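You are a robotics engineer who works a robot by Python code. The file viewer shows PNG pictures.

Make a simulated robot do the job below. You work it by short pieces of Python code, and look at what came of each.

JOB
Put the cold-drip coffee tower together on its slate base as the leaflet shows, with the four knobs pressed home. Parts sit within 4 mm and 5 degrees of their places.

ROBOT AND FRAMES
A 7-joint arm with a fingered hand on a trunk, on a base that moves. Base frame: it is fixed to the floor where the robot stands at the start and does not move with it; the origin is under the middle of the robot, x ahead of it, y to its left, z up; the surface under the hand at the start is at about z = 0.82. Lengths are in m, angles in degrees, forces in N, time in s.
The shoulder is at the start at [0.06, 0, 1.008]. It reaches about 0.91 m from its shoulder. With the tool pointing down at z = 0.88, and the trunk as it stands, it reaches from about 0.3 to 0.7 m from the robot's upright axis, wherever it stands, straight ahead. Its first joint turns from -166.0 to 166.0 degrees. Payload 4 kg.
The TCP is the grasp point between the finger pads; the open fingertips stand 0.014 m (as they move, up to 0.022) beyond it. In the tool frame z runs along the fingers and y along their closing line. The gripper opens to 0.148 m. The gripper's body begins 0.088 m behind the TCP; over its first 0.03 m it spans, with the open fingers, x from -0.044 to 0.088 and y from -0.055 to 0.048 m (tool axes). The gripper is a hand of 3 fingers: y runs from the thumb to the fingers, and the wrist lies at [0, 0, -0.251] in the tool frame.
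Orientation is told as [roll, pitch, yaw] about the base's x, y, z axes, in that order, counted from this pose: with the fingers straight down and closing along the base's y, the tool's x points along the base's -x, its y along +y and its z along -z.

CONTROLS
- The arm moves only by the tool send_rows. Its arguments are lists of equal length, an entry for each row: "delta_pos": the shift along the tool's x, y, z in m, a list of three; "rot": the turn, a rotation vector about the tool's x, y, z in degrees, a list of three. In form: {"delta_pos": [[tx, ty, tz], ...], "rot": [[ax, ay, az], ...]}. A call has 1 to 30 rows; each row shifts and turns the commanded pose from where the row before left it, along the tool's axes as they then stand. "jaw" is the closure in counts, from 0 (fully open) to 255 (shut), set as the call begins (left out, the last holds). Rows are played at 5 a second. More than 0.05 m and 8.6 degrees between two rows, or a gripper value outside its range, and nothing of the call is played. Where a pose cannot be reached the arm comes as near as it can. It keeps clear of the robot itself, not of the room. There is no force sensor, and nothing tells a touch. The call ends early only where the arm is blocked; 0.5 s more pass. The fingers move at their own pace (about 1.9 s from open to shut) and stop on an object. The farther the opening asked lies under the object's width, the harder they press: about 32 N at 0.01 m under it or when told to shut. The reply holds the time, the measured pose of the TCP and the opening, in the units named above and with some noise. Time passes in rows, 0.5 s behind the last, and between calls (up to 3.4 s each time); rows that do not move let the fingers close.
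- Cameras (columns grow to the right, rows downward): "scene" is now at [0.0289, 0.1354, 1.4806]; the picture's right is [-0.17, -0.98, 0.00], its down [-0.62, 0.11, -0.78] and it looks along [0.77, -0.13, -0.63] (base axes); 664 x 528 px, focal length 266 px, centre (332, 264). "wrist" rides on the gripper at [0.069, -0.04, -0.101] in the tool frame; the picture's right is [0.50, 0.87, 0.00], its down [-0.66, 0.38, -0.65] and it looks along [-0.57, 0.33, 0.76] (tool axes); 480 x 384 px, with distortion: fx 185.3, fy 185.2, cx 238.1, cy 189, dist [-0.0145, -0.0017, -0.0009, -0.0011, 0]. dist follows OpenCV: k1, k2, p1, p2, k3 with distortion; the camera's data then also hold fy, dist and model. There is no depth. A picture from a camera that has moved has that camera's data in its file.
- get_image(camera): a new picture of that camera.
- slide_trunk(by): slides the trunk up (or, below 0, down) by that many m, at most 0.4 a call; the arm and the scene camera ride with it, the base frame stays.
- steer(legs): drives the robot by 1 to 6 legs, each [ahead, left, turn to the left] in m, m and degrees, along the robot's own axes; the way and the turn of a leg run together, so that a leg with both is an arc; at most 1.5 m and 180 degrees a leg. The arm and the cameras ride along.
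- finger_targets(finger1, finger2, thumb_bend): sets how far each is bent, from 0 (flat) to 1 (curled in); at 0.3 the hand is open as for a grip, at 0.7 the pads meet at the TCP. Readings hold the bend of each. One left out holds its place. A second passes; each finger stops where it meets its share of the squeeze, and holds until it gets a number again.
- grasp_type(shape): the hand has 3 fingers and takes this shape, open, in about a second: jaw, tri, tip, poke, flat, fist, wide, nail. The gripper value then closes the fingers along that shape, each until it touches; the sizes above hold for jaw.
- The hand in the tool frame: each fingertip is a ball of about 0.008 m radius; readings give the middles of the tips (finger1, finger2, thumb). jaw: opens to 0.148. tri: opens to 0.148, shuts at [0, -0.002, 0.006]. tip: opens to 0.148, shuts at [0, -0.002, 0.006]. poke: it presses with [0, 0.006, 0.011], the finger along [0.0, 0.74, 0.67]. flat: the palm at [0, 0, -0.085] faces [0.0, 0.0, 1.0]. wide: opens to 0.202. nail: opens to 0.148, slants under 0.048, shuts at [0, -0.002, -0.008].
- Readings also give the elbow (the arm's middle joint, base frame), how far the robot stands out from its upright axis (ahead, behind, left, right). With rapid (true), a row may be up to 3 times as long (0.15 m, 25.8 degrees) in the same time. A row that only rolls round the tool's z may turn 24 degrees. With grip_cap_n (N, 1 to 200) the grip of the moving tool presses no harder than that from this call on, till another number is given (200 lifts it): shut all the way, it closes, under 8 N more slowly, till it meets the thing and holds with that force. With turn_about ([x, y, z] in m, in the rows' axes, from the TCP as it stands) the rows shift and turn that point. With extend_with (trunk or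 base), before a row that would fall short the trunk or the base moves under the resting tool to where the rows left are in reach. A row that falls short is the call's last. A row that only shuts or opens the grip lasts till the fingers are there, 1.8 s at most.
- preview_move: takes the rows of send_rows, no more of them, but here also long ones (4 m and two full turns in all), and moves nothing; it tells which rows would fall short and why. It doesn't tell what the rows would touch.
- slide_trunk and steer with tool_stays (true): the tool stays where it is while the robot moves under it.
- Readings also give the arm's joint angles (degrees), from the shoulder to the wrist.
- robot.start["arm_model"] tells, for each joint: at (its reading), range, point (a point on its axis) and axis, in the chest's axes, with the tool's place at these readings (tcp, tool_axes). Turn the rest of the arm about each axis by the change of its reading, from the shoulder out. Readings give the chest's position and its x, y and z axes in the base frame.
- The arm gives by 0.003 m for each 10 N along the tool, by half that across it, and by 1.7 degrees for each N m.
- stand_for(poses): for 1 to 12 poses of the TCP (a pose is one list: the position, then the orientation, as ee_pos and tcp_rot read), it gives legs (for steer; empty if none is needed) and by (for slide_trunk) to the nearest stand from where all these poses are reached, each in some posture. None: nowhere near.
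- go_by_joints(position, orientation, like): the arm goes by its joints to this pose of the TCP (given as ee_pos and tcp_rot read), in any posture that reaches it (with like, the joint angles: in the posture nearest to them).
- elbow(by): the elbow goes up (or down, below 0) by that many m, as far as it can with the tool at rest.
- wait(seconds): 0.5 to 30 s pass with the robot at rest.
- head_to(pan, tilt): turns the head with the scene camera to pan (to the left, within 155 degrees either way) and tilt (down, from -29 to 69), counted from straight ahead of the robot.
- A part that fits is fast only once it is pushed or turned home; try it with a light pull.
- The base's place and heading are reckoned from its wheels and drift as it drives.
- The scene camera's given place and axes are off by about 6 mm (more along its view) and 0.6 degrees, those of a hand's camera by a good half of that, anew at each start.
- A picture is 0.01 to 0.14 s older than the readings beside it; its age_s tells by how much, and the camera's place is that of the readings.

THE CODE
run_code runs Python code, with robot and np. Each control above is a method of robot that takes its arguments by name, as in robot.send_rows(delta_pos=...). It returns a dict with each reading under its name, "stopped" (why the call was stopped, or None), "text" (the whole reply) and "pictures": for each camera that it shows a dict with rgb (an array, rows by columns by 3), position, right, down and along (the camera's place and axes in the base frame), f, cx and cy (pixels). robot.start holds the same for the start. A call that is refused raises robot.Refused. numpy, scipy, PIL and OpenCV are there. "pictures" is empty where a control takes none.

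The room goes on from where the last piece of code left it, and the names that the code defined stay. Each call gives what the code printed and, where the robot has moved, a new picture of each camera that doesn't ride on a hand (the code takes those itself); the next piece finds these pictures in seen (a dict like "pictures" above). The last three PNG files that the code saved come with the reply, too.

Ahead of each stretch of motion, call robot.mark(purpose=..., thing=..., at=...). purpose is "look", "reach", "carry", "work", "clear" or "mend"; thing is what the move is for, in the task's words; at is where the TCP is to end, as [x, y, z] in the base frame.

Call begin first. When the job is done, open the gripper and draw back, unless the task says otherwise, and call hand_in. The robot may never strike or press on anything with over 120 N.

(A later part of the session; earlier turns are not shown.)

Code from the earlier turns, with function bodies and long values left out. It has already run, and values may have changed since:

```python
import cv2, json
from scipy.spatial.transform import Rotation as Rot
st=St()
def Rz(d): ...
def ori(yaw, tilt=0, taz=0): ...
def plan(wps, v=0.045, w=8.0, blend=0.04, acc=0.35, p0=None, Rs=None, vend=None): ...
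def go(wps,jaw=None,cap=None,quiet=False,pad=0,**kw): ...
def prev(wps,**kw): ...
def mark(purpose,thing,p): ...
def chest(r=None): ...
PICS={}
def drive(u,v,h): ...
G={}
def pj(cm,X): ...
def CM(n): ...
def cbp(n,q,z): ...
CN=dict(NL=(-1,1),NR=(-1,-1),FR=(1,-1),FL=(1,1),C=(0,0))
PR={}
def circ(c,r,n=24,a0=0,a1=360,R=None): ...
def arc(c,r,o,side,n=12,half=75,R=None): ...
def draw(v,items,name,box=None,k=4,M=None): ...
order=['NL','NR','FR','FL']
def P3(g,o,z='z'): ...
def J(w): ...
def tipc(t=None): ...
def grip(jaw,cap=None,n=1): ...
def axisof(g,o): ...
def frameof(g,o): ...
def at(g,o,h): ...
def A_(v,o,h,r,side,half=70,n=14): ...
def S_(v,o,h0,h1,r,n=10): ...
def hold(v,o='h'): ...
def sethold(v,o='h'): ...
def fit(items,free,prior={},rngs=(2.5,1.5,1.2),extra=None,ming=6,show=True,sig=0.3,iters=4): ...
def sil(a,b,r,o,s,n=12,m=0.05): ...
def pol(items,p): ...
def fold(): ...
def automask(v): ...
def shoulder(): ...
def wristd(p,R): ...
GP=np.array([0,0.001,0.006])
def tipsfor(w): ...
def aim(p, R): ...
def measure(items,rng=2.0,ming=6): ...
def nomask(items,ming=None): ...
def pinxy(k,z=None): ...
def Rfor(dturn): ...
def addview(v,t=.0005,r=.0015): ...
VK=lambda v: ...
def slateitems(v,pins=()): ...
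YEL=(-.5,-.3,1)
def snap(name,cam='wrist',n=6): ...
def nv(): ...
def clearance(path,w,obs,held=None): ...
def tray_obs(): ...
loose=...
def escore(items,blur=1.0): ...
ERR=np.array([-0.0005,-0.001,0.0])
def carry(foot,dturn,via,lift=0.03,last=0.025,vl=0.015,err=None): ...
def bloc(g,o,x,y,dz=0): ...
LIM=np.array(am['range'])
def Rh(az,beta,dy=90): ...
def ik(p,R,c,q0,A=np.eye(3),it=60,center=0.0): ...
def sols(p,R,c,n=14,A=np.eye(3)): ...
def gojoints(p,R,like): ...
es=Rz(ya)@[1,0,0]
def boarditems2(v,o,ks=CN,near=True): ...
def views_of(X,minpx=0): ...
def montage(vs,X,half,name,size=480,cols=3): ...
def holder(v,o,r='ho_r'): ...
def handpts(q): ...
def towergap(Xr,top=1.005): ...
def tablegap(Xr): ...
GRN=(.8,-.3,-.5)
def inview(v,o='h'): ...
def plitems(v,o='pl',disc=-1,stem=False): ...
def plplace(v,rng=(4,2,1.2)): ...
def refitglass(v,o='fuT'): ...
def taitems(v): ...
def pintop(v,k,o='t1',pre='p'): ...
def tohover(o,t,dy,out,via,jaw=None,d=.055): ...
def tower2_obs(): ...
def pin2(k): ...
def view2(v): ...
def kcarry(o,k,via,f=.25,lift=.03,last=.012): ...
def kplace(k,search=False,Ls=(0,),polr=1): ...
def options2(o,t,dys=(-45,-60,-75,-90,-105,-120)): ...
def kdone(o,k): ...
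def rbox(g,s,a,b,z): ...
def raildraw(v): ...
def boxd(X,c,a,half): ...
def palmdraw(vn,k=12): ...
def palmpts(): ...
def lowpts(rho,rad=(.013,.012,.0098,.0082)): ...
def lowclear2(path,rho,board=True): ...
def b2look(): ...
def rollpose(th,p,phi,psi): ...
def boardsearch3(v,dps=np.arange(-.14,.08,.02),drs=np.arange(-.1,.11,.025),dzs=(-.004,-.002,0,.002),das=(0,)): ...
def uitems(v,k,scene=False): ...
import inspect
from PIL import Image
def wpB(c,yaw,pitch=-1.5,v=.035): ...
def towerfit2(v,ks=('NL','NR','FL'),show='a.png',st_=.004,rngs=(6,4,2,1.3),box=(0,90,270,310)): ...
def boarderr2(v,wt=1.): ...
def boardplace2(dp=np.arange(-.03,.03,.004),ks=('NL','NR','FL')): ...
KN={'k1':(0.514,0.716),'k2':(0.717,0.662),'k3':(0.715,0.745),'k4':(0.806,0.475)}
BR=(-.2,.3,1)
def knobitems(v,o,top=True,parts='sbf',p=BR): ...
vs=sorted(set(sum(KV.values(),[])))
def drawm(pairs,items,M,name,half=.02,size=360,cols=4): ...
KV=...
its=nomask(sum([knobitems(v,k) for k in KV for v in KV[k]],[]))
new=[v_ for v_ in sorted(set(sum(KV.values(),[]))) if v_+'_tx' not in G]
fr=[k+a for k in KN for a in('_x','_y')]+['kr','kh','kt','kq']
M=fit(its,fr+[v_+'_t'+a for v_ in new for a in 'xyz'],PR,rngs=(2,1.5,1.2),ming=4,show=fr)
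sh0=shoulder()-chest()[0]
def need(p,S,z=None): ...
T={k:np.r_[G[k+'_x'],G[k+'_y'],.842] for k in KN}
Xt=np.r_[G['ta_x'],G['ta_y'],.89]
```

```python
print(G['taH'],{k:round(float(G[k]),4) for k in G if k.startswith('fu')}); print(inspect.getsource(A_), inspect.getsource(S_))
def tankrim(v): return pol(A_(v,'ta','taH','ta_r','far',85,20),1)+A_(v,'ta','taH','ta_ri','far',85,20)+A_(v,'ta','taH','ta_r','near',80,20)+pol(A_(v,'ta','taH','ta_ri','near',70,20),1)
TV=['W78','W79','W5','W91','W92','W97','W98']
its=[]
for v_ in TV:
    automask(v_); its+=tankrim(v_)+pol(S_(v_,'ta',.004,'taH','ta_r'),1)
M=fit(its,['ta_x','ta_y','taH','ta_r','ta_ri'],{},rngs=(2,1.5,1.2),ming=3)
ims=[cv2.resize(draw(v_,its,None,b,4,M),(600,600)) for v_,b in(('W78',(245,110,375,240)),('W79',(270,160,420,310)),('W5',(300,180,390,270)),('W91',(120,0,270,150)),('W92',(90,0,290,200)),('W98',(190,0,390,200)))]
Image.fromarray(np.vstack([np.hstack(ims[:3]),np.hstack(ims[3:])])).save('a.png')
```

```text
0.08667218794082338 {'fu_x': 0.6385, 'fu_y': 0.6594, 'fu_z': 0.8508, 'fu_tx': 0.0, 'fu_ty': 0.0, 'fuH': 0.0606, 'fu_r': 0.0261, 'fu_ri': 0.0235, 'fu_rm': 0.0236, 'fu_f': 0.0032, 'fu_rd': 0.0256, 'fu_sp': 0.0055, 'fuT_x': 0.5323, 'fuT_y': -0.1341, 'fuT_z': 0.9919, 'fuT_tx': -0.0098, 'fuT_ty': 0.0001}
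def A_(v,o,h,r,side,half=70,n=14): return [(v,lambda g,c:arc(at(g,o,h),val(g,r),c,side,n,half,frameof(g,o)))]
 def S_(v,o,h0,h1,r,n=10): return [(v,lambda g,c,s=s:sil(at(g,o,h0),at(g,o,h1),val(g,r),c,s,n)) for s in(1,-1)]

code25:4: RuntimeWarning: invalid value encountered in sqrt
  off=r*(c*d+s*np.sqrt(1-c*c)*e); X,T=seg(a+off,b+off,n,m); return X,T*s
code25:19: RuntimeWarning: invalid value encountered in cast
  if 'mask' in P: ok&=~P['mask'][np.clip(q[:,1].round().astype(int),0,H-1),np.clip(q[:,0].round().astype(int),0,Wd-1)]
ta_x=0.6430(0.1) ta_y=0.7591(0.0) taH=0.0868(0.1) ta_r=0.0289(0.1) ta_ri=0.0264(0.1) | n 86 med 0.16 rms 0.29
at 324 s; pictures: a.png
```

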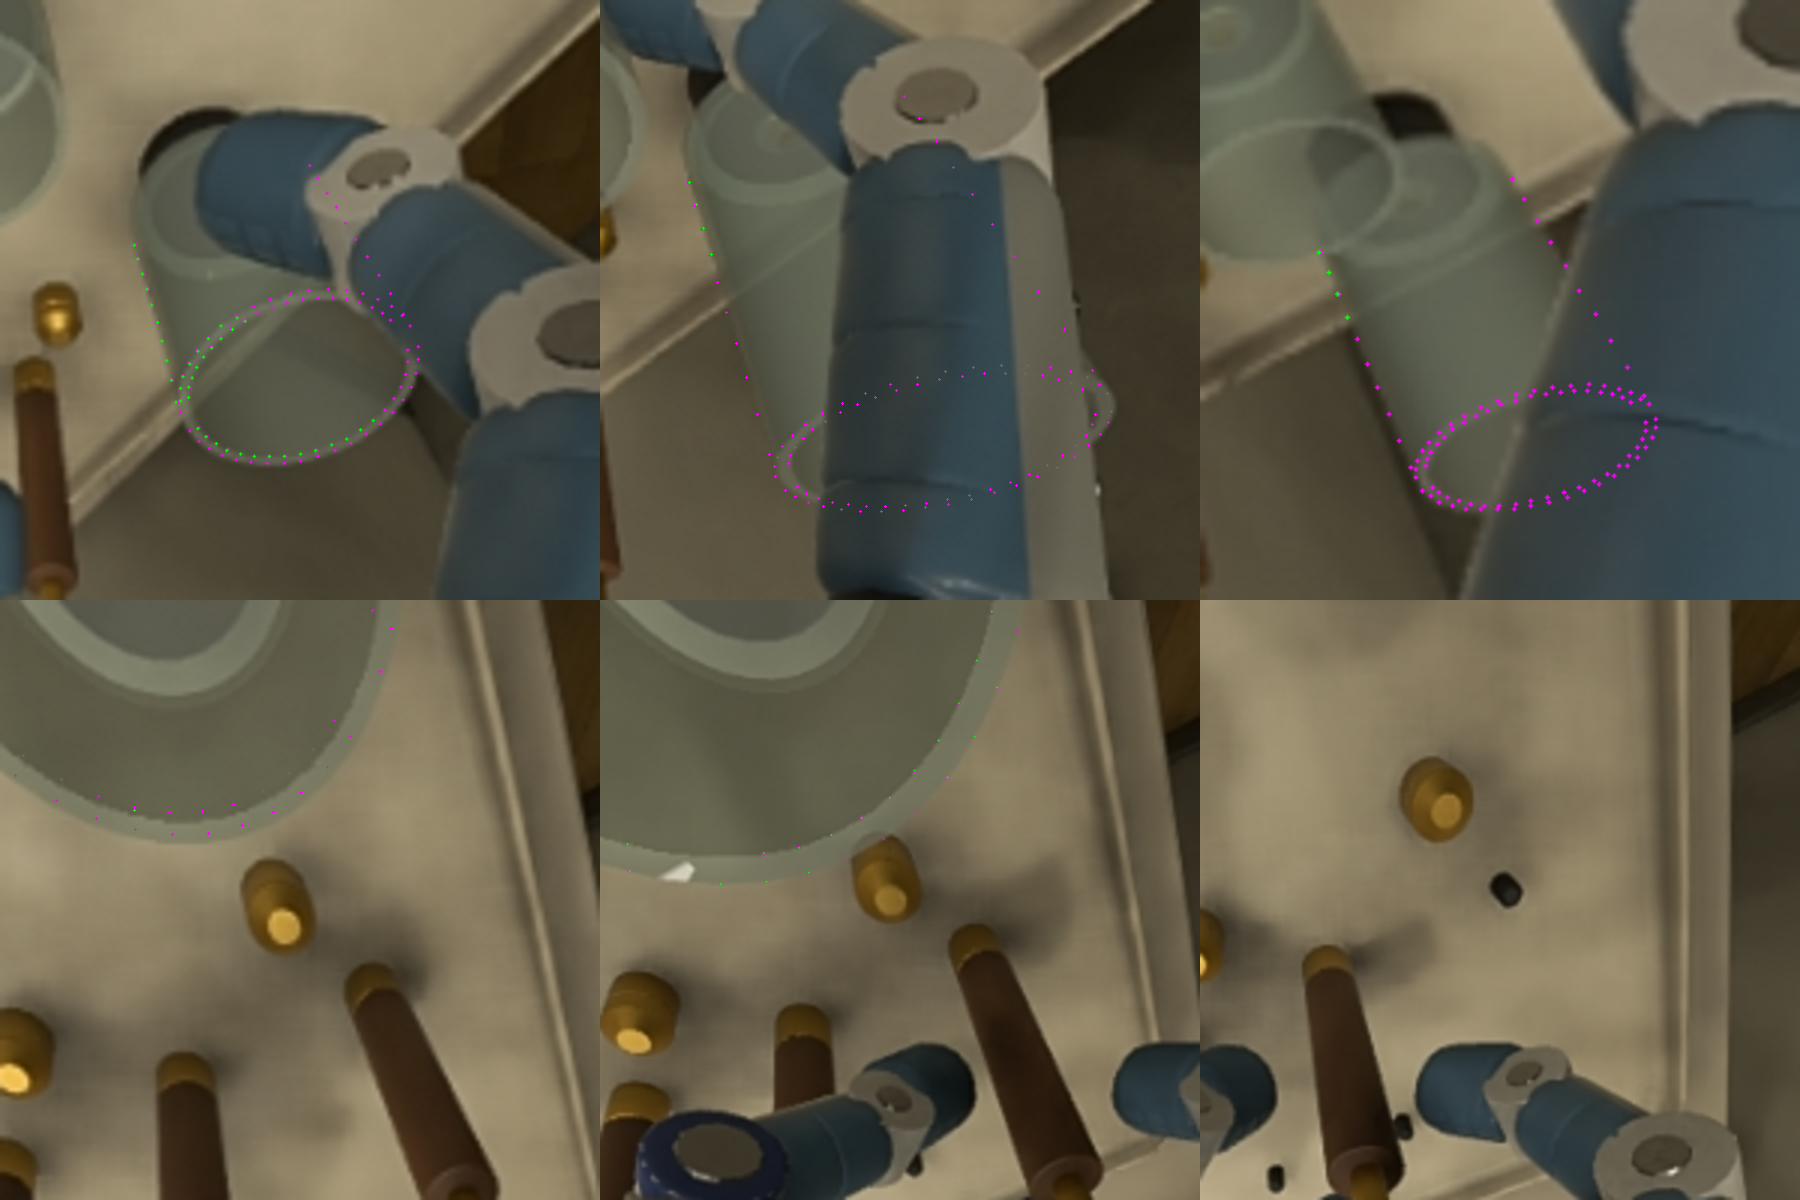

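```python
loose.pop('b2',None)
print(LIM.tolist(), es)
c,A=chest(); q=np.array(st.r['joint angles'])
p1=st.p-es*.045; p2=np.array([.405,.0,1.16]); R2=Rz(8)@st.R
pa=np.array([.425,.475,.99]); Ra=ori(10)
for s in sols(pa,Ra,c,A=A): print(np.round(s[0]),s[1],s[2])
path=plan([(p1,None,.015),(p2,R2,.035)],blend=.02)
qq=q.copy()
for p,R in path:
    qq,e,_=ik(p,R,c,qq,A); print(np.round(p,3),np.round(qq),'%.4f'%e,'gap %.0f'%(towergap(handpts(qq)[1],1.115)*1e3))
prev([(p1,None,.015),(p2,R2,.035)],blend=.02)
```

```text
[[-164.0, 164.0], [-84.0, 118.0], [-147.0, 147.0], [2.0, 147.0], [-164.0, 164.0], [-115.0, 115.0], [-172.0, 172.0]] [ 0.9715 -0.2369  0.    ]
[-32.  56.  -5.  52.   4.  72. -71.] 42.86081572690554 [0.146  0.3202 1.3052]
[-18.  59.  29.  52. -25.  74. -58.] 40.53912896917171 [0.175  0.2739 1.2955]
[ -8.  69.  63.  52. 124. -84. 132.] 31.285234138499746 [0.2036 0.2369 1.256 ]
[ -54.   72.  -70.   52. -116.  -87.   87.] 28.24122915255515 [0.1073 0.4039 1.2427]
[126. -71. 112.  52.  61.  86. -93.] 13.219811823164605 [0.1079 0.4017 1.2472]
[ 125.  -77.   98.   52. -106.  -92.   85.] 7.209549988952105 [0.1062 0.4121 1.2211]
[ 0.459 -0.116  1.103] [ 10.  41. -29. 120. -19. -72.  81.] 0.0000 gap -12
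[ 0.45  -0.114  1.103] [ 10.  40. -29. 122. -19. -74.  80.] 0.0000 gap -12
[ 0.437 -0.11   1.103] [ 10.  39. -29. 125. -20. -75.  80.] 0.0000 gap -8
[ 0.426 -0.105  1.105] [ 10.  38. -30. 127. -20. -77.  79.] 0.0000 gap 3
[ 0.417 -0.085  1.114] [  8.  35. -30. 131. -22. -77.  78.] 0.0000 gap 16
[ 0.413 -0.057  1.129] [  6.  31. -30. 134. -23. -76.  77.] 0.0000 gap 25
[ 0.409 -0.029  1.144] [  3.  26. -30. 137. -23. -74.  76.] 0.0000 gap 34
[ 0.406 -0.01   1.155] [  1.  23. -30. 139. -24. -73.  75.] 0.0000 gap 43
[0.405 0.    1.16 ] [  0.  21. -30. 139. -24. -72.  74.] 0.0000 gap 48
9 rows: every row is in reach
fingertips at the last pose, as now bent (base frame): [[0.389, -0.152, 1.196], [0.366, -0.192, 1.138], [0.404, -0.117, 1.133]]
at 324 s; pictures: scene
```

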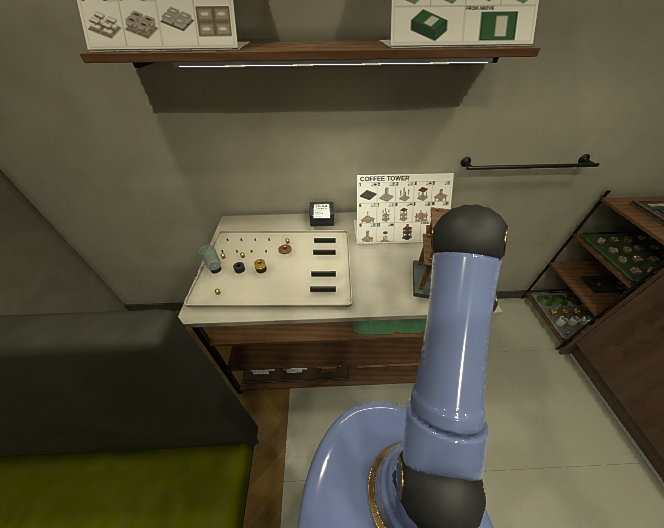

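```python
p1=st.p-es*.055
def jointcheck(q0,q1,top=1.115):
    out=[]
    for s in np.linspace(0,1,21):
        p,Xr=handpts(q0+(q1-q0)*s); out.append((p,towergap(Xr,top),tablegap(Xr)))
    P=np.array([o[0] for o in out]); a,b=P[0],P[-1]; u=(b-a)/np.linalg.norm(b-a); dev=np.linalg.norm((P-a)-np.outer((P-a)@u,u),axis=1).max()
    return 'tower %.0f table %.0f dev %.3f zmin %.3f umax %.3f zmax %.3f'%(min(o[1] for o in out)*1e3,min(o[2] for o in out)*1e3,dev,P[:,2].min(),P[:,0].max(),P[:,2].max())
for pa in (np.array([.425,.475,1.0]),np.array([.40,.45,1.0])):
  qa=sols(pa,Ra,c,A=A)[0][0]; print(pa,np.round(qa))
  for p2,R2 in [(np.array([.405,.0,1.15]),Rz(8)@st.R),(np.array([.41,.08,1.13]),Rh(-4,15,-150)),(np.array([.42,.14,1.12]),Rh(0,20,-150))]:
    path=plan([(p1,None,.015),(p2,R2,.04)],blend=.015); qq=q.copy(); gs=[]
    for p,R in path:
        qq,e,_=ik(p,R,c,qq,A); gs.append(round(towergap(handpts(qq)[1],1.115)*1e3))
    print(p2,np.round(qq),gs,jointcheck(qq,qa))
print(Rot.from_matrix(Rh(-14,0,-150)@st.R.T).as_rotvec(degrees=True))
```

```text
[0.425 0.475 1.   ] [-32.  56.  -5.  51.   4.  73. -71.]
[0.405 0.    1.15 ] [  1.  23. -29. 139. -23. -74.  74.] [-12, -12, -8, 6, 17, 27, 35, 41, 45] tower -12 table 125 dev 0.173 zmin 0.989 umax 0.572 zmax 1.150
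[0.41 0.08 1.13] [-10.  14. -25. 141. -14. -51.  72.] [-12, -12, -8, 6, 17, 28, 36, 44, 54, 67, 76] tower 67 table 137 dev 0.123 zmin 0.998 umax 0.533 zmax 1.130
[0.42 0.14 1.12] [-17.  13. -22. 139.  -9. -42.  70.] [-12, -12, -6, 8, 21, 28, 35, 43, 57, 85, 109, 121] tower 121 table 139 dev 0.099 zmin 0.999 umax 0.517 zmax 1.120
[0.4  0.45 1.  ] [-32.  48.  -4.  66.   3.  66. -72.]
[0.405 0.    1.15 ] [  1.  23. -29. 139. -23. -74.  74.] [-12, -12, -8, 6, 17, 27, 35, 41, 45] tower -8 table 123 dev 0.155 zmin 0.988 umax 0.541 zmax 1.150
[0.41 0.08 1.13] [-10.  14. -25. 141. -14. -51.  72.] [-12, -12, -8, 6, 17, 28, 36, 44, 54, 67, 76] tower 70 table 136 dev 0.107 zmin 0.997 umax 0.503 zmax 1.130
[0.42 0.14 1.12] [-17.  13. -22. 139.  -9. -42.  70.] [-12, -12, -6, 8, 21, 28, 35, 43, 57, 85, 109, 121] tower 121 table 139 dev 0.085 zmin 0.999 umax 0.489 zmax 1.120
[ 3.3634 -2.9676 -0.4958]
at 324 s; pictures: none, as the robot has not moved
```

```python
p2,R2=np.array([.41,.09,1.13]),Rh(-4,18,-150)
mark('clear','second board',p2)
go([(p1,None,.015),(p2,R2,.04)],blend=.015,acc=.34)
pa=np.array([.40,.46,1.0]); qa=sols(pa,Ra,c,A=A)[0][0]; qn=np.array(st.r['joint angles']); print(np.round(qa),jointcheck(qn,qa))
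v=nv(); snap(v); print(v); Image.fromarray(PICS[v]['rgb']).resize((960,768),Image.LANCZOS).save('a.png')
```

```text
t 326.5 tcp [0.4079 0.0913 1.1305] err mm [-2.1  1.3  0.5] deg [-0.39  0.03 -0.01] w 0.0583 J [-11.2, 11.0, -23.8, 141.0, -12.5, -44.3, 70.6] chest z 1.1484  
[-32.  49.  -4.  64.   4.  67. -71.] tower 81 table 139 dev 0.100 zmin 0.999 umax 0.498 zmax 1.131
W130
at 327 s; pictures: scene, a.png
```

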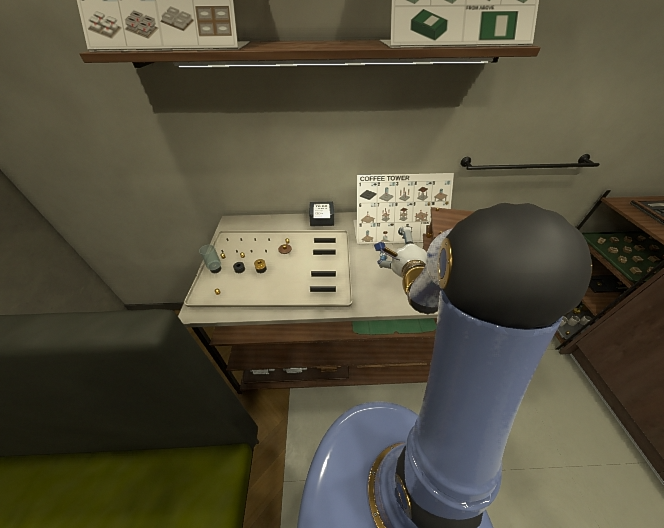

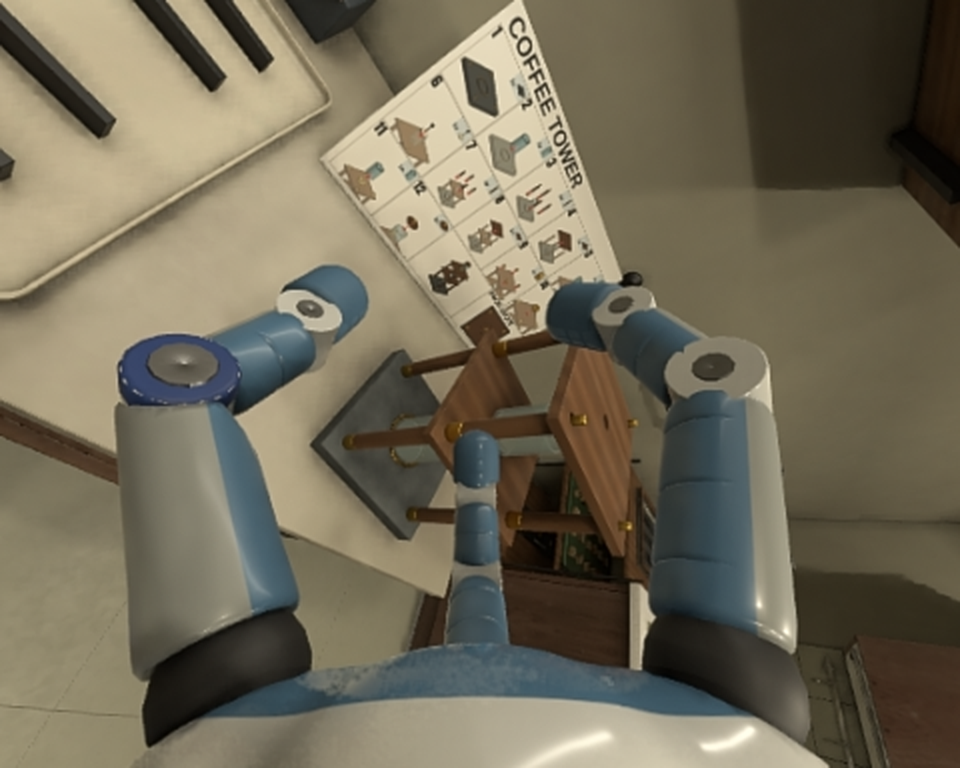

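```python
mark('reach','knob',[G['k2_x'],G['k2_y'],.843])
gojoints(pa,Ra,qa)
S='S_c3'; snap(S,'scene')
drive(.123,.33,0)
v=nv(); snap(v); S='S_a10'; snap(S,'scene'); print(v,st.mp,st.r['head pan, tilt'])
Image.fromarray(PICS[v]['rgb']).resize((1440,1152),Image.LANCZOS).save('a.png')
```

```text
t 329.3 tcp [0.3988 0.4589 0.9997] err mm [-1.2 -1.1 -0.3] deg [0.06 0.21 0.2 ] w 0.0583 J [-31.8, 48.8, -3.2, 64.2, 2.8, 67.2, -71.2] chest z 1.1484  
t 332.2 tcp [0.6996 0.6211 0.9996] err mm [-2.2 -0.7 -0.3] deg [0.06 0.22 0.16] w 0.0583 J [-31.7, 48.9, -3.2, 64.0, 2.8, 67.3, -71.1] chest z 1.1483  
chest [0.1314 0.3253 1.1483] heading 0.020520193783890795 [0.636, 0.324, 0.353, 0.306] [0.247, 0.251, -21.6]
W131 [0.6993 0.6211 0.9998] [-2.9, 45.1]
at 332 s; pictures: scene, a.png
```

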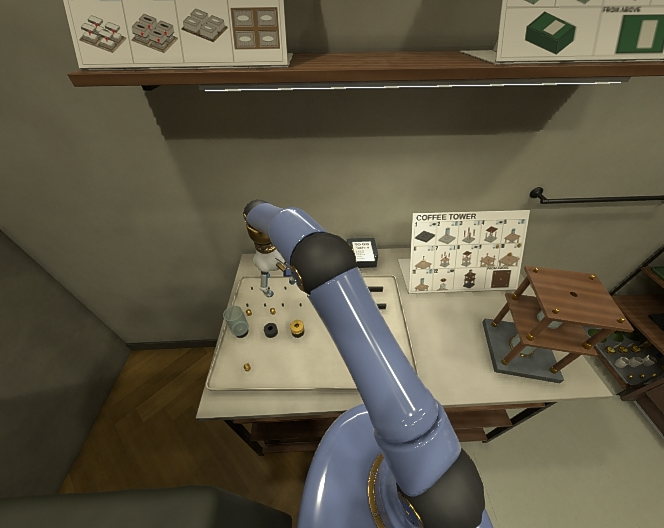

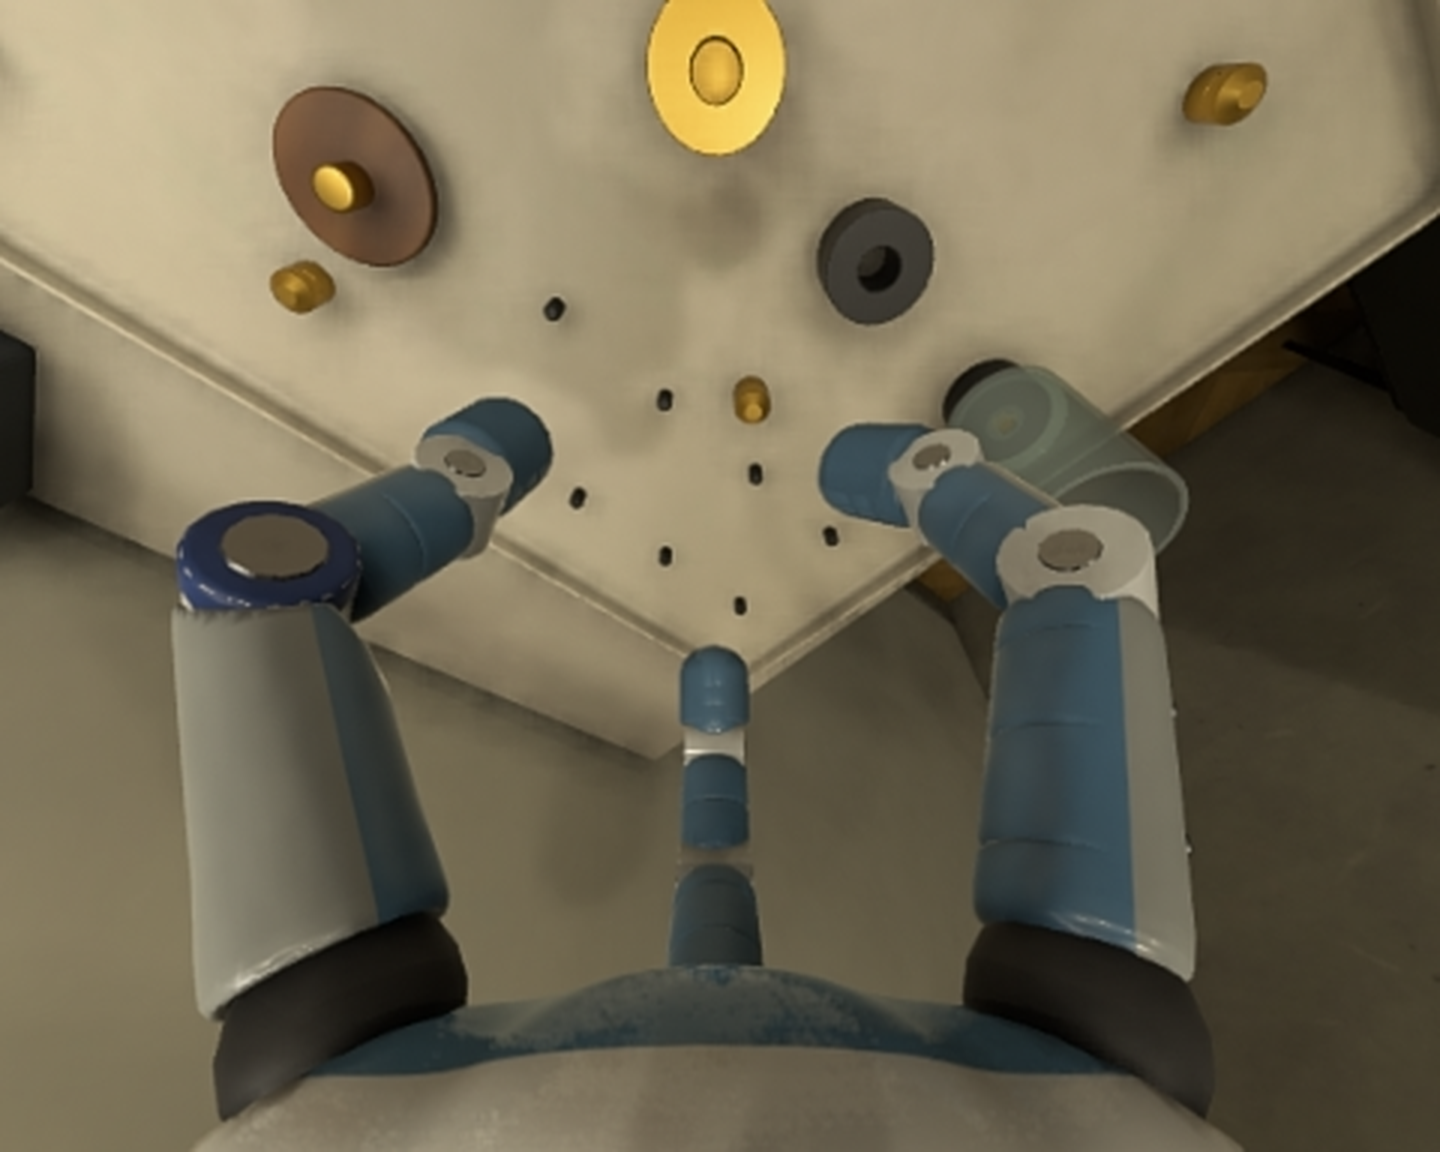

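```python
itw=nomask(sum([knobitems(v,k) for k in('k1','k2','k4')],[]))+pol(holder(v,'ta'),1)
its=itw+slateitems(S)+boarditems2(S,'t2',ks=())
s='st%d'%st.stand
# coarse search
best=None
for dx in np.arange(-.012,.0121,.002):
  for dy in np.arange(-.012,.0121,.002):
    G.update({s+'_x':dx,s+'_y':dy,s+'_a':0.}); sc=escore(itw,1.)
    if best is None or sc>best[0]: best=(sc,dx,dy)
print(best)
G.update({s+'_x':best[1],s+'_y':best[2]})
fr=[s+'_x',s+'_y',s+'_a']; pr=dict(PR); pr.update({s+'_x':(0,.01),s+'_y':(0,.01),s+'_a':(0,.02)})
fit(its,fr,pr,rngs=(3,2))
for v_ in(v,S): addview(v_); fr+=VK(v_)
pr.update(PR); M=fit(its,fr,pr,rngs=(1.5,1.2),show=fr[:3])
draw(v,its,'a.png',(70,0,440,190),4,M); draw(S,its,'b.png',(470,255,650,395),6,M)
```

```text
(np.float64(110.25726198676843), np.float64(0.004), np.float64(0.004))
st11_x=0.0028(0.1) st11_y=0.0052(0.1) st11_a=-0.0019(0.1) | n 329 med 0.15 rms 0.30
st11_x=0.0026(0.5) st11_y=0.0045(0.7) st11_a=-0.0015(1.0) | n 328 med 0.10 rms 0.20
at 332 s; pictures: a.png, b.png
```

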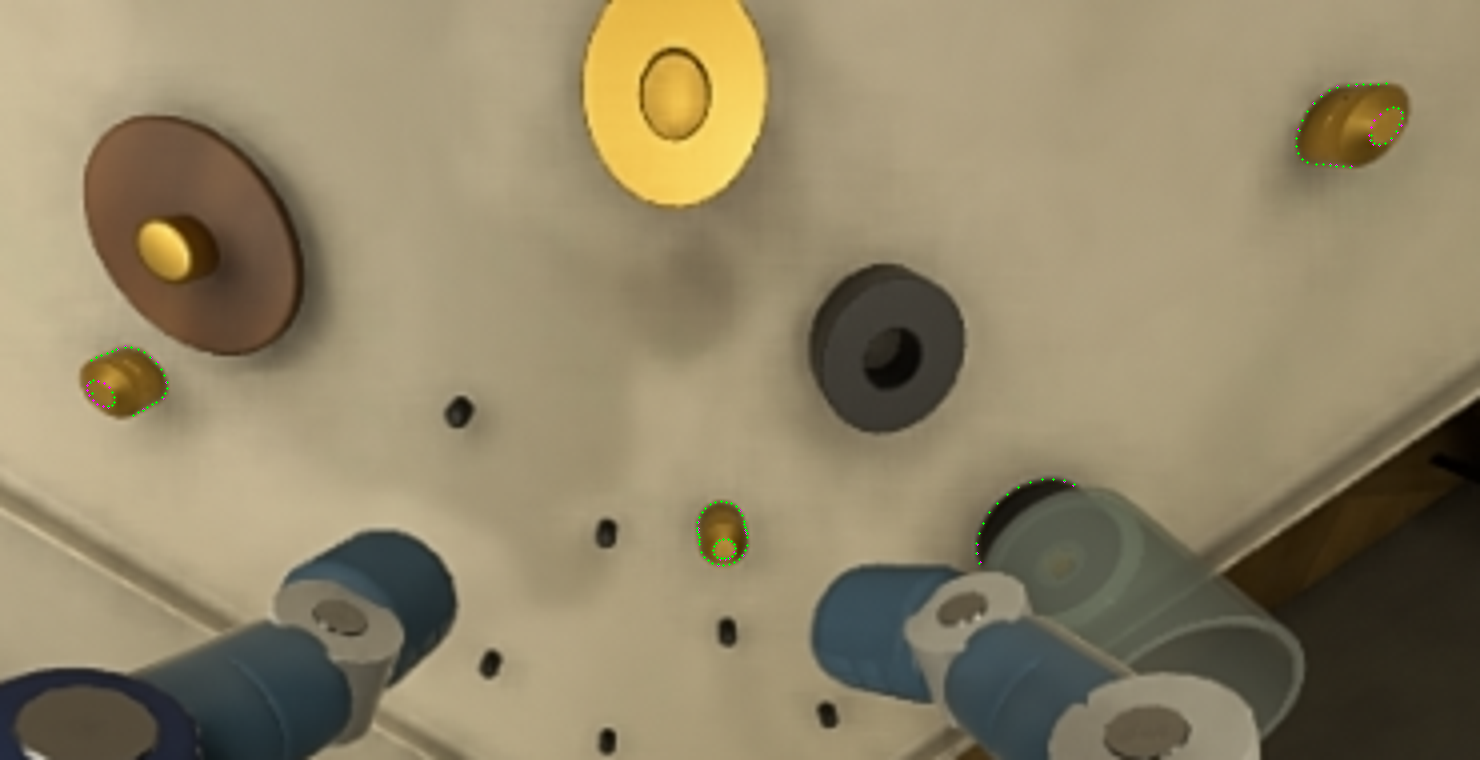

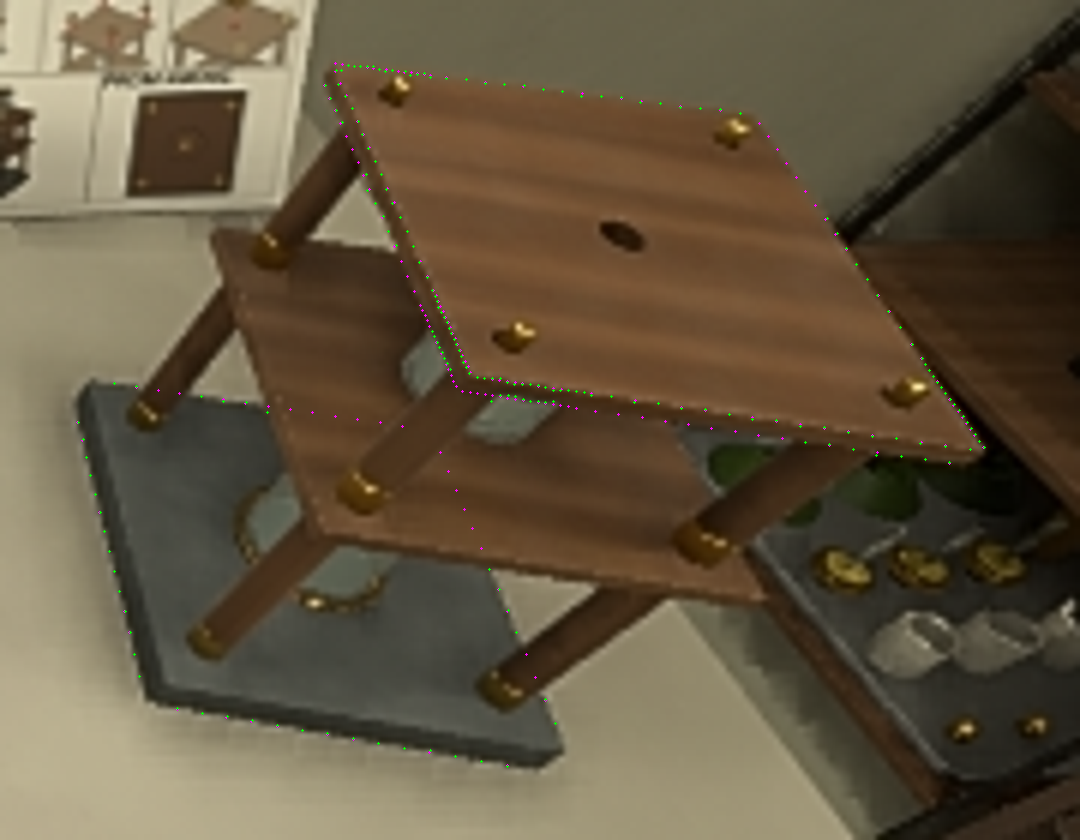

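```python
fold(); print(chest()[0], st.mp, ERR)
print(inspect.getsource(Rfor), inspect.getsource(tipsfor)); print(tipsfor(.042), tipc(tipsfor(.042)))
loose['holder']=([.6385,.6594,.8245],.0265,.022)
GH=.0125
def kgrasp(o,R): return P3(G,o)+[0,0,GH]-R@np.array(GP)
o='k2'; R=ori(10); pg=kgrasp(o,R); ph=pg+[0,0,.035]
wps=[(ph+[0,0,.03],R,.03),(ph,R,.015)]
print(wristd(pg,R),wristd(ph,R),clearance(plan(wps+[(pg,R)]),.042,tray_obs()))
mark('reach','knob',pg)
go(wps,jaw=J(.042),cap=8,blend=.03,acc=.34)
def knobfit(v,o,show='a.png'):
    automask(v); it=knobitems(v,o); X0=P3(G,o).copy(); M=fit(it,[o+'_x',o+'_y'],{},rngs=(4,2,1.2),ming=4,show=False)
    c,rho=tipc(); P=PICS[v]; tc=P['tcp']+P['tR']@c
    print('knob',P3(G,o),'moved',np.round((P3(G,o)-X0)*1e3,1),'knob foot - tips centre mm',np.round((P3(G,o)-tc)*1e3,1),'rho %.4f'%rho)
    if show: draw(v,it,show,(150,60,330,240),5,M)
v=nv(); snap(v); print(v); knobfit(v,o)
```

```text
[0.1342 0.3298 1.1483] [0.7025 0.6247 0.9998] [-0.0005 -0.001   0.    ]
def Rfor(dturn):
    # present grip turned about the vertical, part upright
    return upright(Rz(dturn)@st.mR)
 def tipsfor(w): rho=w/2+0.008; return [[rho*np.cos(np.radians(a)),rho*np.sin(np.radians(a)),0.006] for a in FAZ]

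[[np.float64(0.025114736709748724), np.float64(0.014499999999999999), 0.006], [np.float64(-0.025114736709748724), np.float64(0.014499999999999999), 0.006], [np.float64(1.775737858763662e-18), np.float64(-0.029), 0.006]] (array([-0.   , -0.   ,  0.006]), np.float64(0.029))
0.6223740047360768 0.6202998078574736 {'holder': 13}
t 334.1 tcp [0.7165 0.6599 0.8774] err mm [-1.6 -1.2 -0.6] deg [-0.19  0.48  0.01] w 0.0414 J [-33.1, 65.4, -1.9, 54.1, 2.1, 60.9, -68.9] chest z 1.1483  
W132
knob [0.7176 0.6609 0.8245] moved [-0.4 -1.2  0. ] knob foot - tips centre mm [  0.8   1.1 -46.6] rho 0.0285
at 334 s; pictures: scene, a.png
```

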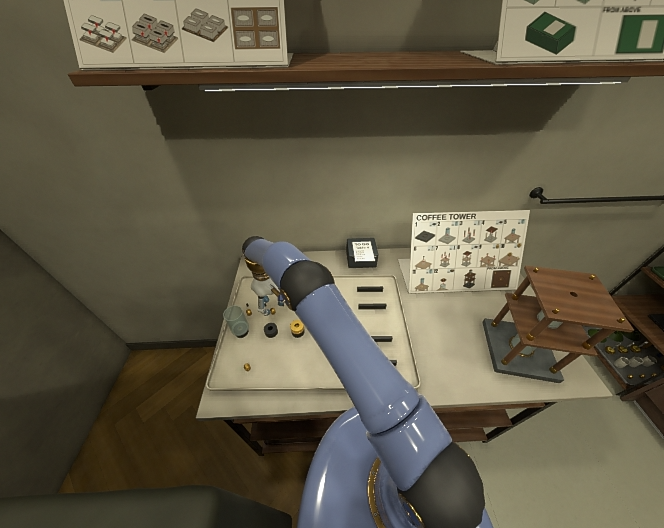

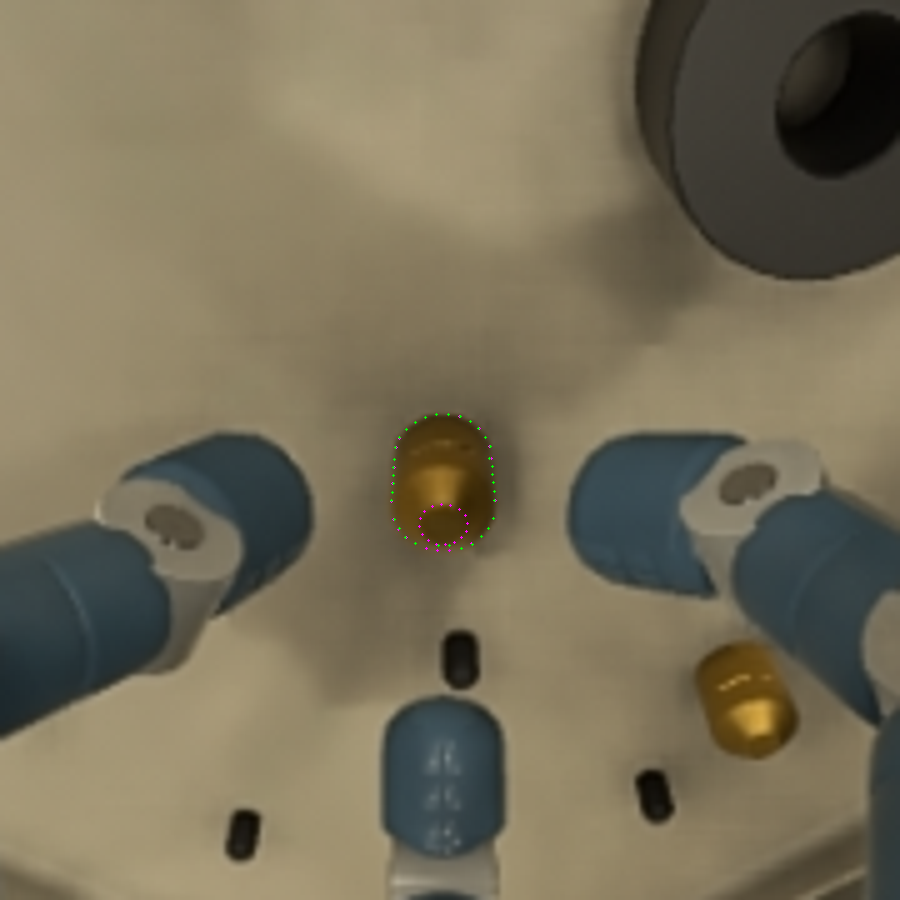

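```python
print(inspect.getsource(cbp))
print({k:np.round(P3(G,k),4).tolist() for k in ['K1','K2','K3','K4','L1','L2','L3','L4'] if k+'_x' in G})
PEG=[cbp('W131',np.array(px)/4+[70,0]-.375,.829) for px in [(458,411),(606,533),(727,632),(828,714),(490,663),(607,741)]]
print(np.round(PEG,4)); print([round(np.linalg.norm((p-P3(G,'k2'))[:2]),4) for p in PEG],[round(np.linalg.norm((p-P3(G,'k3'))[:2]),4) for p in PEG])
for i,p in enumerate(PEG): loose['peg%d'%i]=([p[0],p[1],.8245],.011,.0035)
pg=kgrasp('k2',R); print(clearance([(pg,R)],.042,tray_obs()))
```

```text
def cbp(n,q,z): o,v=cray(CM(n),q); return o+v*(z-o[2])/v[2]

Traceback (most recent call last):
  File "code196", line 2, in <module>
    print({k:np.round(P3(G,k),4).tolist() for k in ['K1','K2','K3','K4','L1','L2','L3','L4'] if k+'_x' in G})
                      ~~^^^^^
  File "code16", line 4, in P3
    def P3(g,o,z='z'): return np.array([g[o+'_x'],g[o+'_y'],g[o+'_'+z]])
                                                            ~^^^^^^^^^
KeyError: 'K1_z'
at 334 s; pictures: none, as the robot has not moved
```

```python
PEG=[cbp('W131',np.array(px)/4+[70,0]-.375,.829) for px in [(458,411),(606,533),(727,632),(828,714),(490,663),(607,741)]]
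print(np.round(PEG,4)); print([round(np.linalg.norm((p-P3(G,'k2'))[:2]),4) for p in PEG],[round(np.linalg.norm((p-P3(G,'k3'))[:2]),4) for p in PEG])
for i,p in enumerate(PEG): loose['peg%d'%i]=([p[0],p[1],.8245],.011,.0035)
pg=kgrasp('k2',R); print(clearance([(pg,R)],.042,tray_obs()))
```

```text
[[0.7439 0.5639 0.829 ]
 [0.7473 0.6292 0.829 ]
 [0.7503 0.6943 0.829 ]
 [0.753  0.7594 0.829 ]
 [0.827  0.6253 0.829 ]
 [0.8303 0.6904 0.829 ]]
[np.float64(0.1005), np.float64(0.0434), np.float64(0.0467), np.float64(0.1046), np.float64(0.115), np.float64(0.1165)] [np.float64(0.1854), np.float64(0.1219), np.float64(0.0625), np.float64(0.0377), np.float64(0.1642), np.float64(0.1266)]
{'holder': 12, 'peg1': 10, 'peg2': 4}
at 334 s; pictures: none, as the robot has not moved
```

```python
p,Rr=aim(pg,R); go([(p,Rr,.012)],jaw=J(.036),acc=.5)
v=nv(); snap(v); print(v); knobfit(v,'k2')
```

```text
t 335.5 tcp [0.7179 0.6634 0.8435] err mm [-2.   1.7 -0.3] deg [0.19 0.37 0.16] w 0.0357 J [-33.0, 68.8, -1.6, 53.5, 2.0, 57.5, -68.9] chest z 1.1483  
W133
knob [0.7172 0.6623 0.8245] moved [-0.4  1.4  0. ] knob foot - tips centre mm [  0.2   0.3 -13.3] rho 0.0260
at 336 s; pictures: scene, a.png
```

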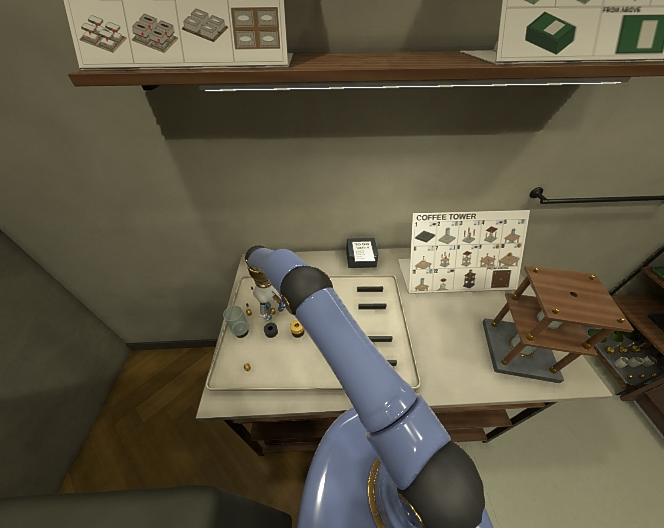

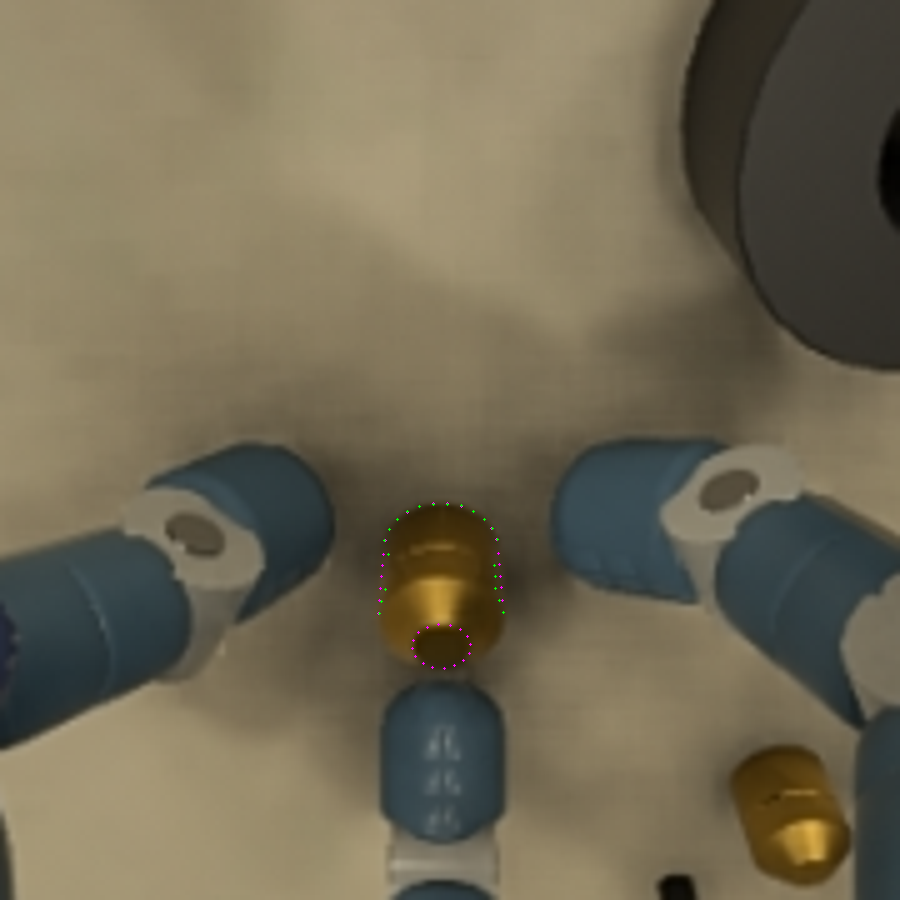

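```python
grip(255,cap=10,n=2)
v=nv(); snap(v); print(v)
def heldknobitems(v,o='h',p=BR,half=40):
    it=pol(A_(v,o,0.,'kr','near',half,12),p)+A_(v,o,'kt','kq','near',85,12)+A_(v,o,'kt','kq','far',85,12)+pol(A_(v,o,'kh','kr','near',22,7),(-1,-.8,-.3))
    it+=pol([(v,lambda g,c,a=a:circ(at(g,o,'kh'),g['kr'],6,np.degrees(np.arctan2((c-P3(g,o))[1],(c-P3(g,o))[0]))+a-20,np.degrees(np.arctan2((c-P3(g,o))[1],(c-P3(g,o))[0]))+a+20,frameof(g,o))) for a in(115,-115)],(-.6,0,1))
    return nomask(it,2.5)
for a in('x','y','z','tx','ty'): G['h_'+a]=G['k2_'+a]
it=heldknobitems(v); M=measure(it,1.5,2.5); draw(v,it,'a.png',(205,145,275,215),13,M)
```

```text
t 337.1 tcp [0.7179 0.6634 0.8432] err mm [-2.   1.7 -0.6] deg [0.19 0.37 0.16] w 0.0155 J [-33.0, 68.9, -1.6, 53.5, 2.0, 57.5, -68.9] chest z 1.1483  
  tips [[0.0133, 0.0072, 0.0054], [-0.0105, 0.0073, 0.0051], [0.0004, -0.0154, 0.005]] centre [ 0.0014 -0.001   0.0052] rho 0.0145 [0.67, 0.67, 0.65]
W134
at 337 s; pictures: scene, a.png
```

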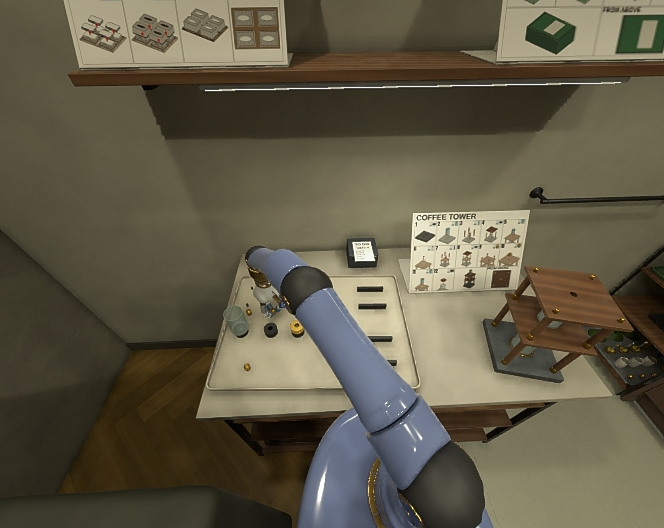

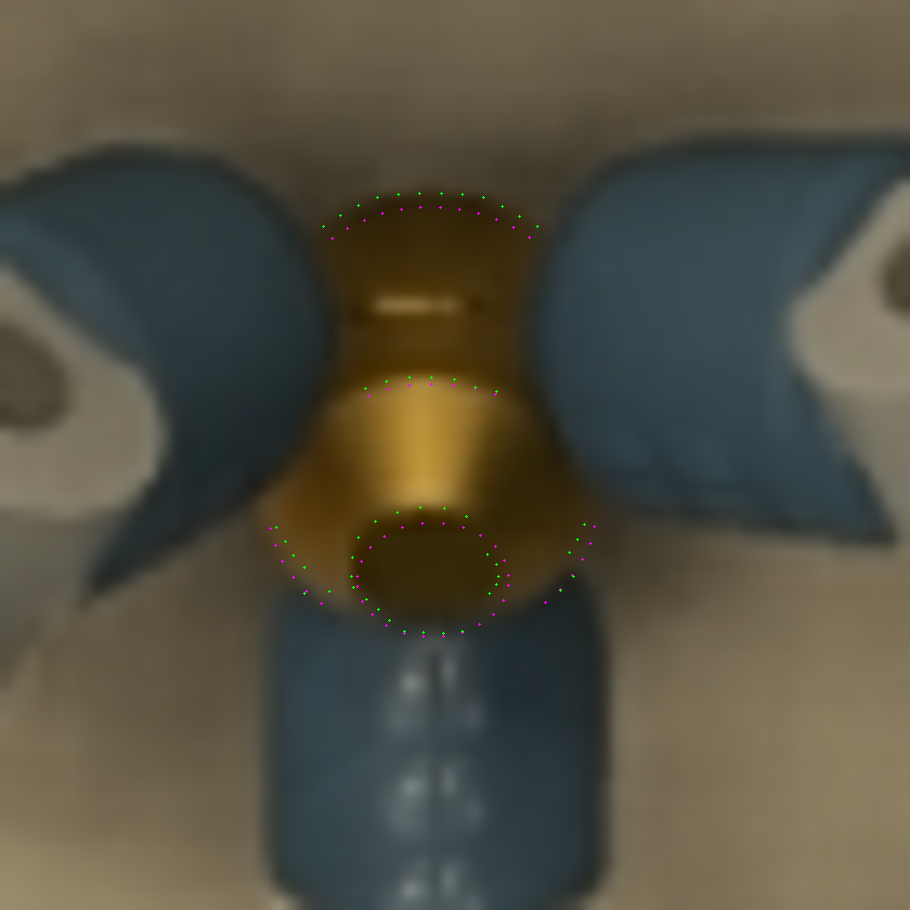

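```python
H5=['h_x','h_y','h_z','h_tx','h_ty']
it=heldknobitems(v); M=fit(it,H5,{'h_z':(G['ty_z'],.0003),'h_tx':(0,.01),'h_ty':(0,.01)},rngs=(1.5,1.2),ming=2.5); hold(v)
it=heldknobitems(v); g0=dict(G); M=fit(it,H5,{'h_z':(G['ty_z'],.002)},rngs=(1.2,),ming=2.5); G.update(g0)
def pin2(k): return bloc(G,'t2',CN[k][0]*.066,CN[k][1]*.066)
for k in order:
    p=pin2(k); G.update({'n'+k+'_x':p[0],'n'+k+'_y':p[1],'n'+k+'_z':p[2],'n'+k+'_tx':0.,'n'+k+'_ty':0.})
G['nH']=.0083
k='NL'; foot=pin2(k)+[0,0,.029]
wps=carry(foot,-85,[([.67,.50,.97],.2),([.55,.12,1.16],.75)],lift=.025,last=.018)
path=plan(wps,blend=.03); print(len(path),[round(towergap(np.c_[[p+R@st.hp],[.009]],1.115)*1e3) for p,R in path])
print(clearance(path[:10],.018,tray_obs()))
r_=prev(wps,blend=.03)
```

```text
h_x=0.7167(0.2) h_y=0.6616(0.2) h_z=0.8241(0.3) h_tx=0.0171(6.2) h_ty=0.0010(6.2) | n 53 med 0.24 rms 0.40
in hand: foot [ 0.0004 -0.0008  0.0192] axis [-0.0177  0.0039 -0.9998]
h_x=0.7175(0.3) h_y=0.6627(0.2) h_z=0.8215(0.4) h_tx=0.0540(8.0) h_ty=0.0096(8.2) | n 53 med 0.13 rms 0.35
max wrist dist 0.622
24 [717, 717, 703, 669, 633, 597, 561, 523, 483, 443, 404, 364, 324, 284, 245, 206, 169, 130, 88, 51, 30, 23, 15, 11]
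{'holder': 23, 'peg1': 16, 'peg2': 14}
24 rows: every row is in reach
fingertips at the last pose, as now bent (base frame): [[0.441, -0.22, 1.149], [0.438, -0.244, 1.148], [0.418, -0.231, 1.149]]
at 337 s; pictures: scene
```

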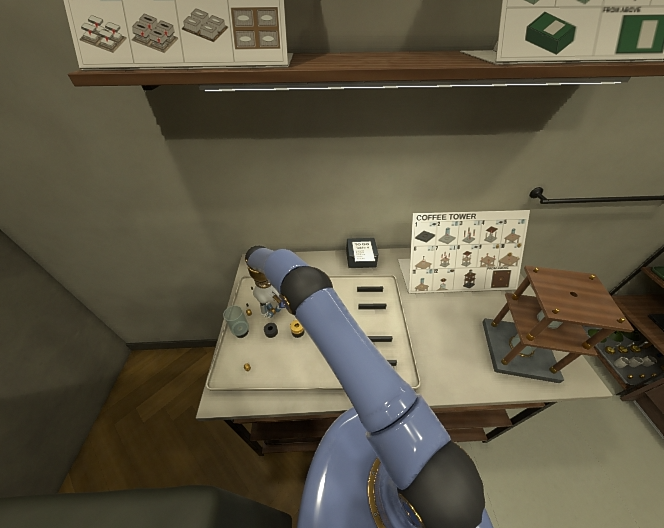

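```python
G.update(h_tx=0.,h_ty=0.,h_z=G['ty_z']); it=heldknobitems(v); M=fit(it,['h_x','h_y'],{},rngs=(1.5,1.2),ming=2.5); hold(v)
wps=carry(foot,-85,[([.67,.50,.97],.2),([.55,.12,1.16],.75)],lift=.025,last=.018)
mark('carry','knob',pin2(k)+[0,0,.019])
go(wps,blend=.03)
v=nv(); snap(v); print(v,st.r['fingertips']); sethold(v)
it=heldknobitems(v)+boarditems2(v,'t2')
draw(v,it,'a.png',(0,0,480,330),3); draw(v,it,'b.png',(195,105,285,215),9)
```

```text
h_x=0.7167(0.1) h_y=0.6614(0.1) | n 53 med 0.23 rms 0.46
in hand: foot [ 0.0004 -0.0011  0.0188] axis [-0.0007  0.0059 -1.    ]
max wrist dist 0.622
t 342.4 tcp [ 0.4836 -0.0536  1.1521] err mm [-2.3 -0.6 -1.5] deg [-0.01  0.56 -0.07] w 0.0155 J [25.9, 25.7, -38.1, 82.5, 15.9, 77.3, -79.8] chest z 1.1506  
W135 [[0.0122, 0.0064, 0.0047], [-0.0112, 0.0056, 0.0058], [0.0004, -0.0154, 0.005]]
at 342 s; pictures: scene, a.png, b.png
```

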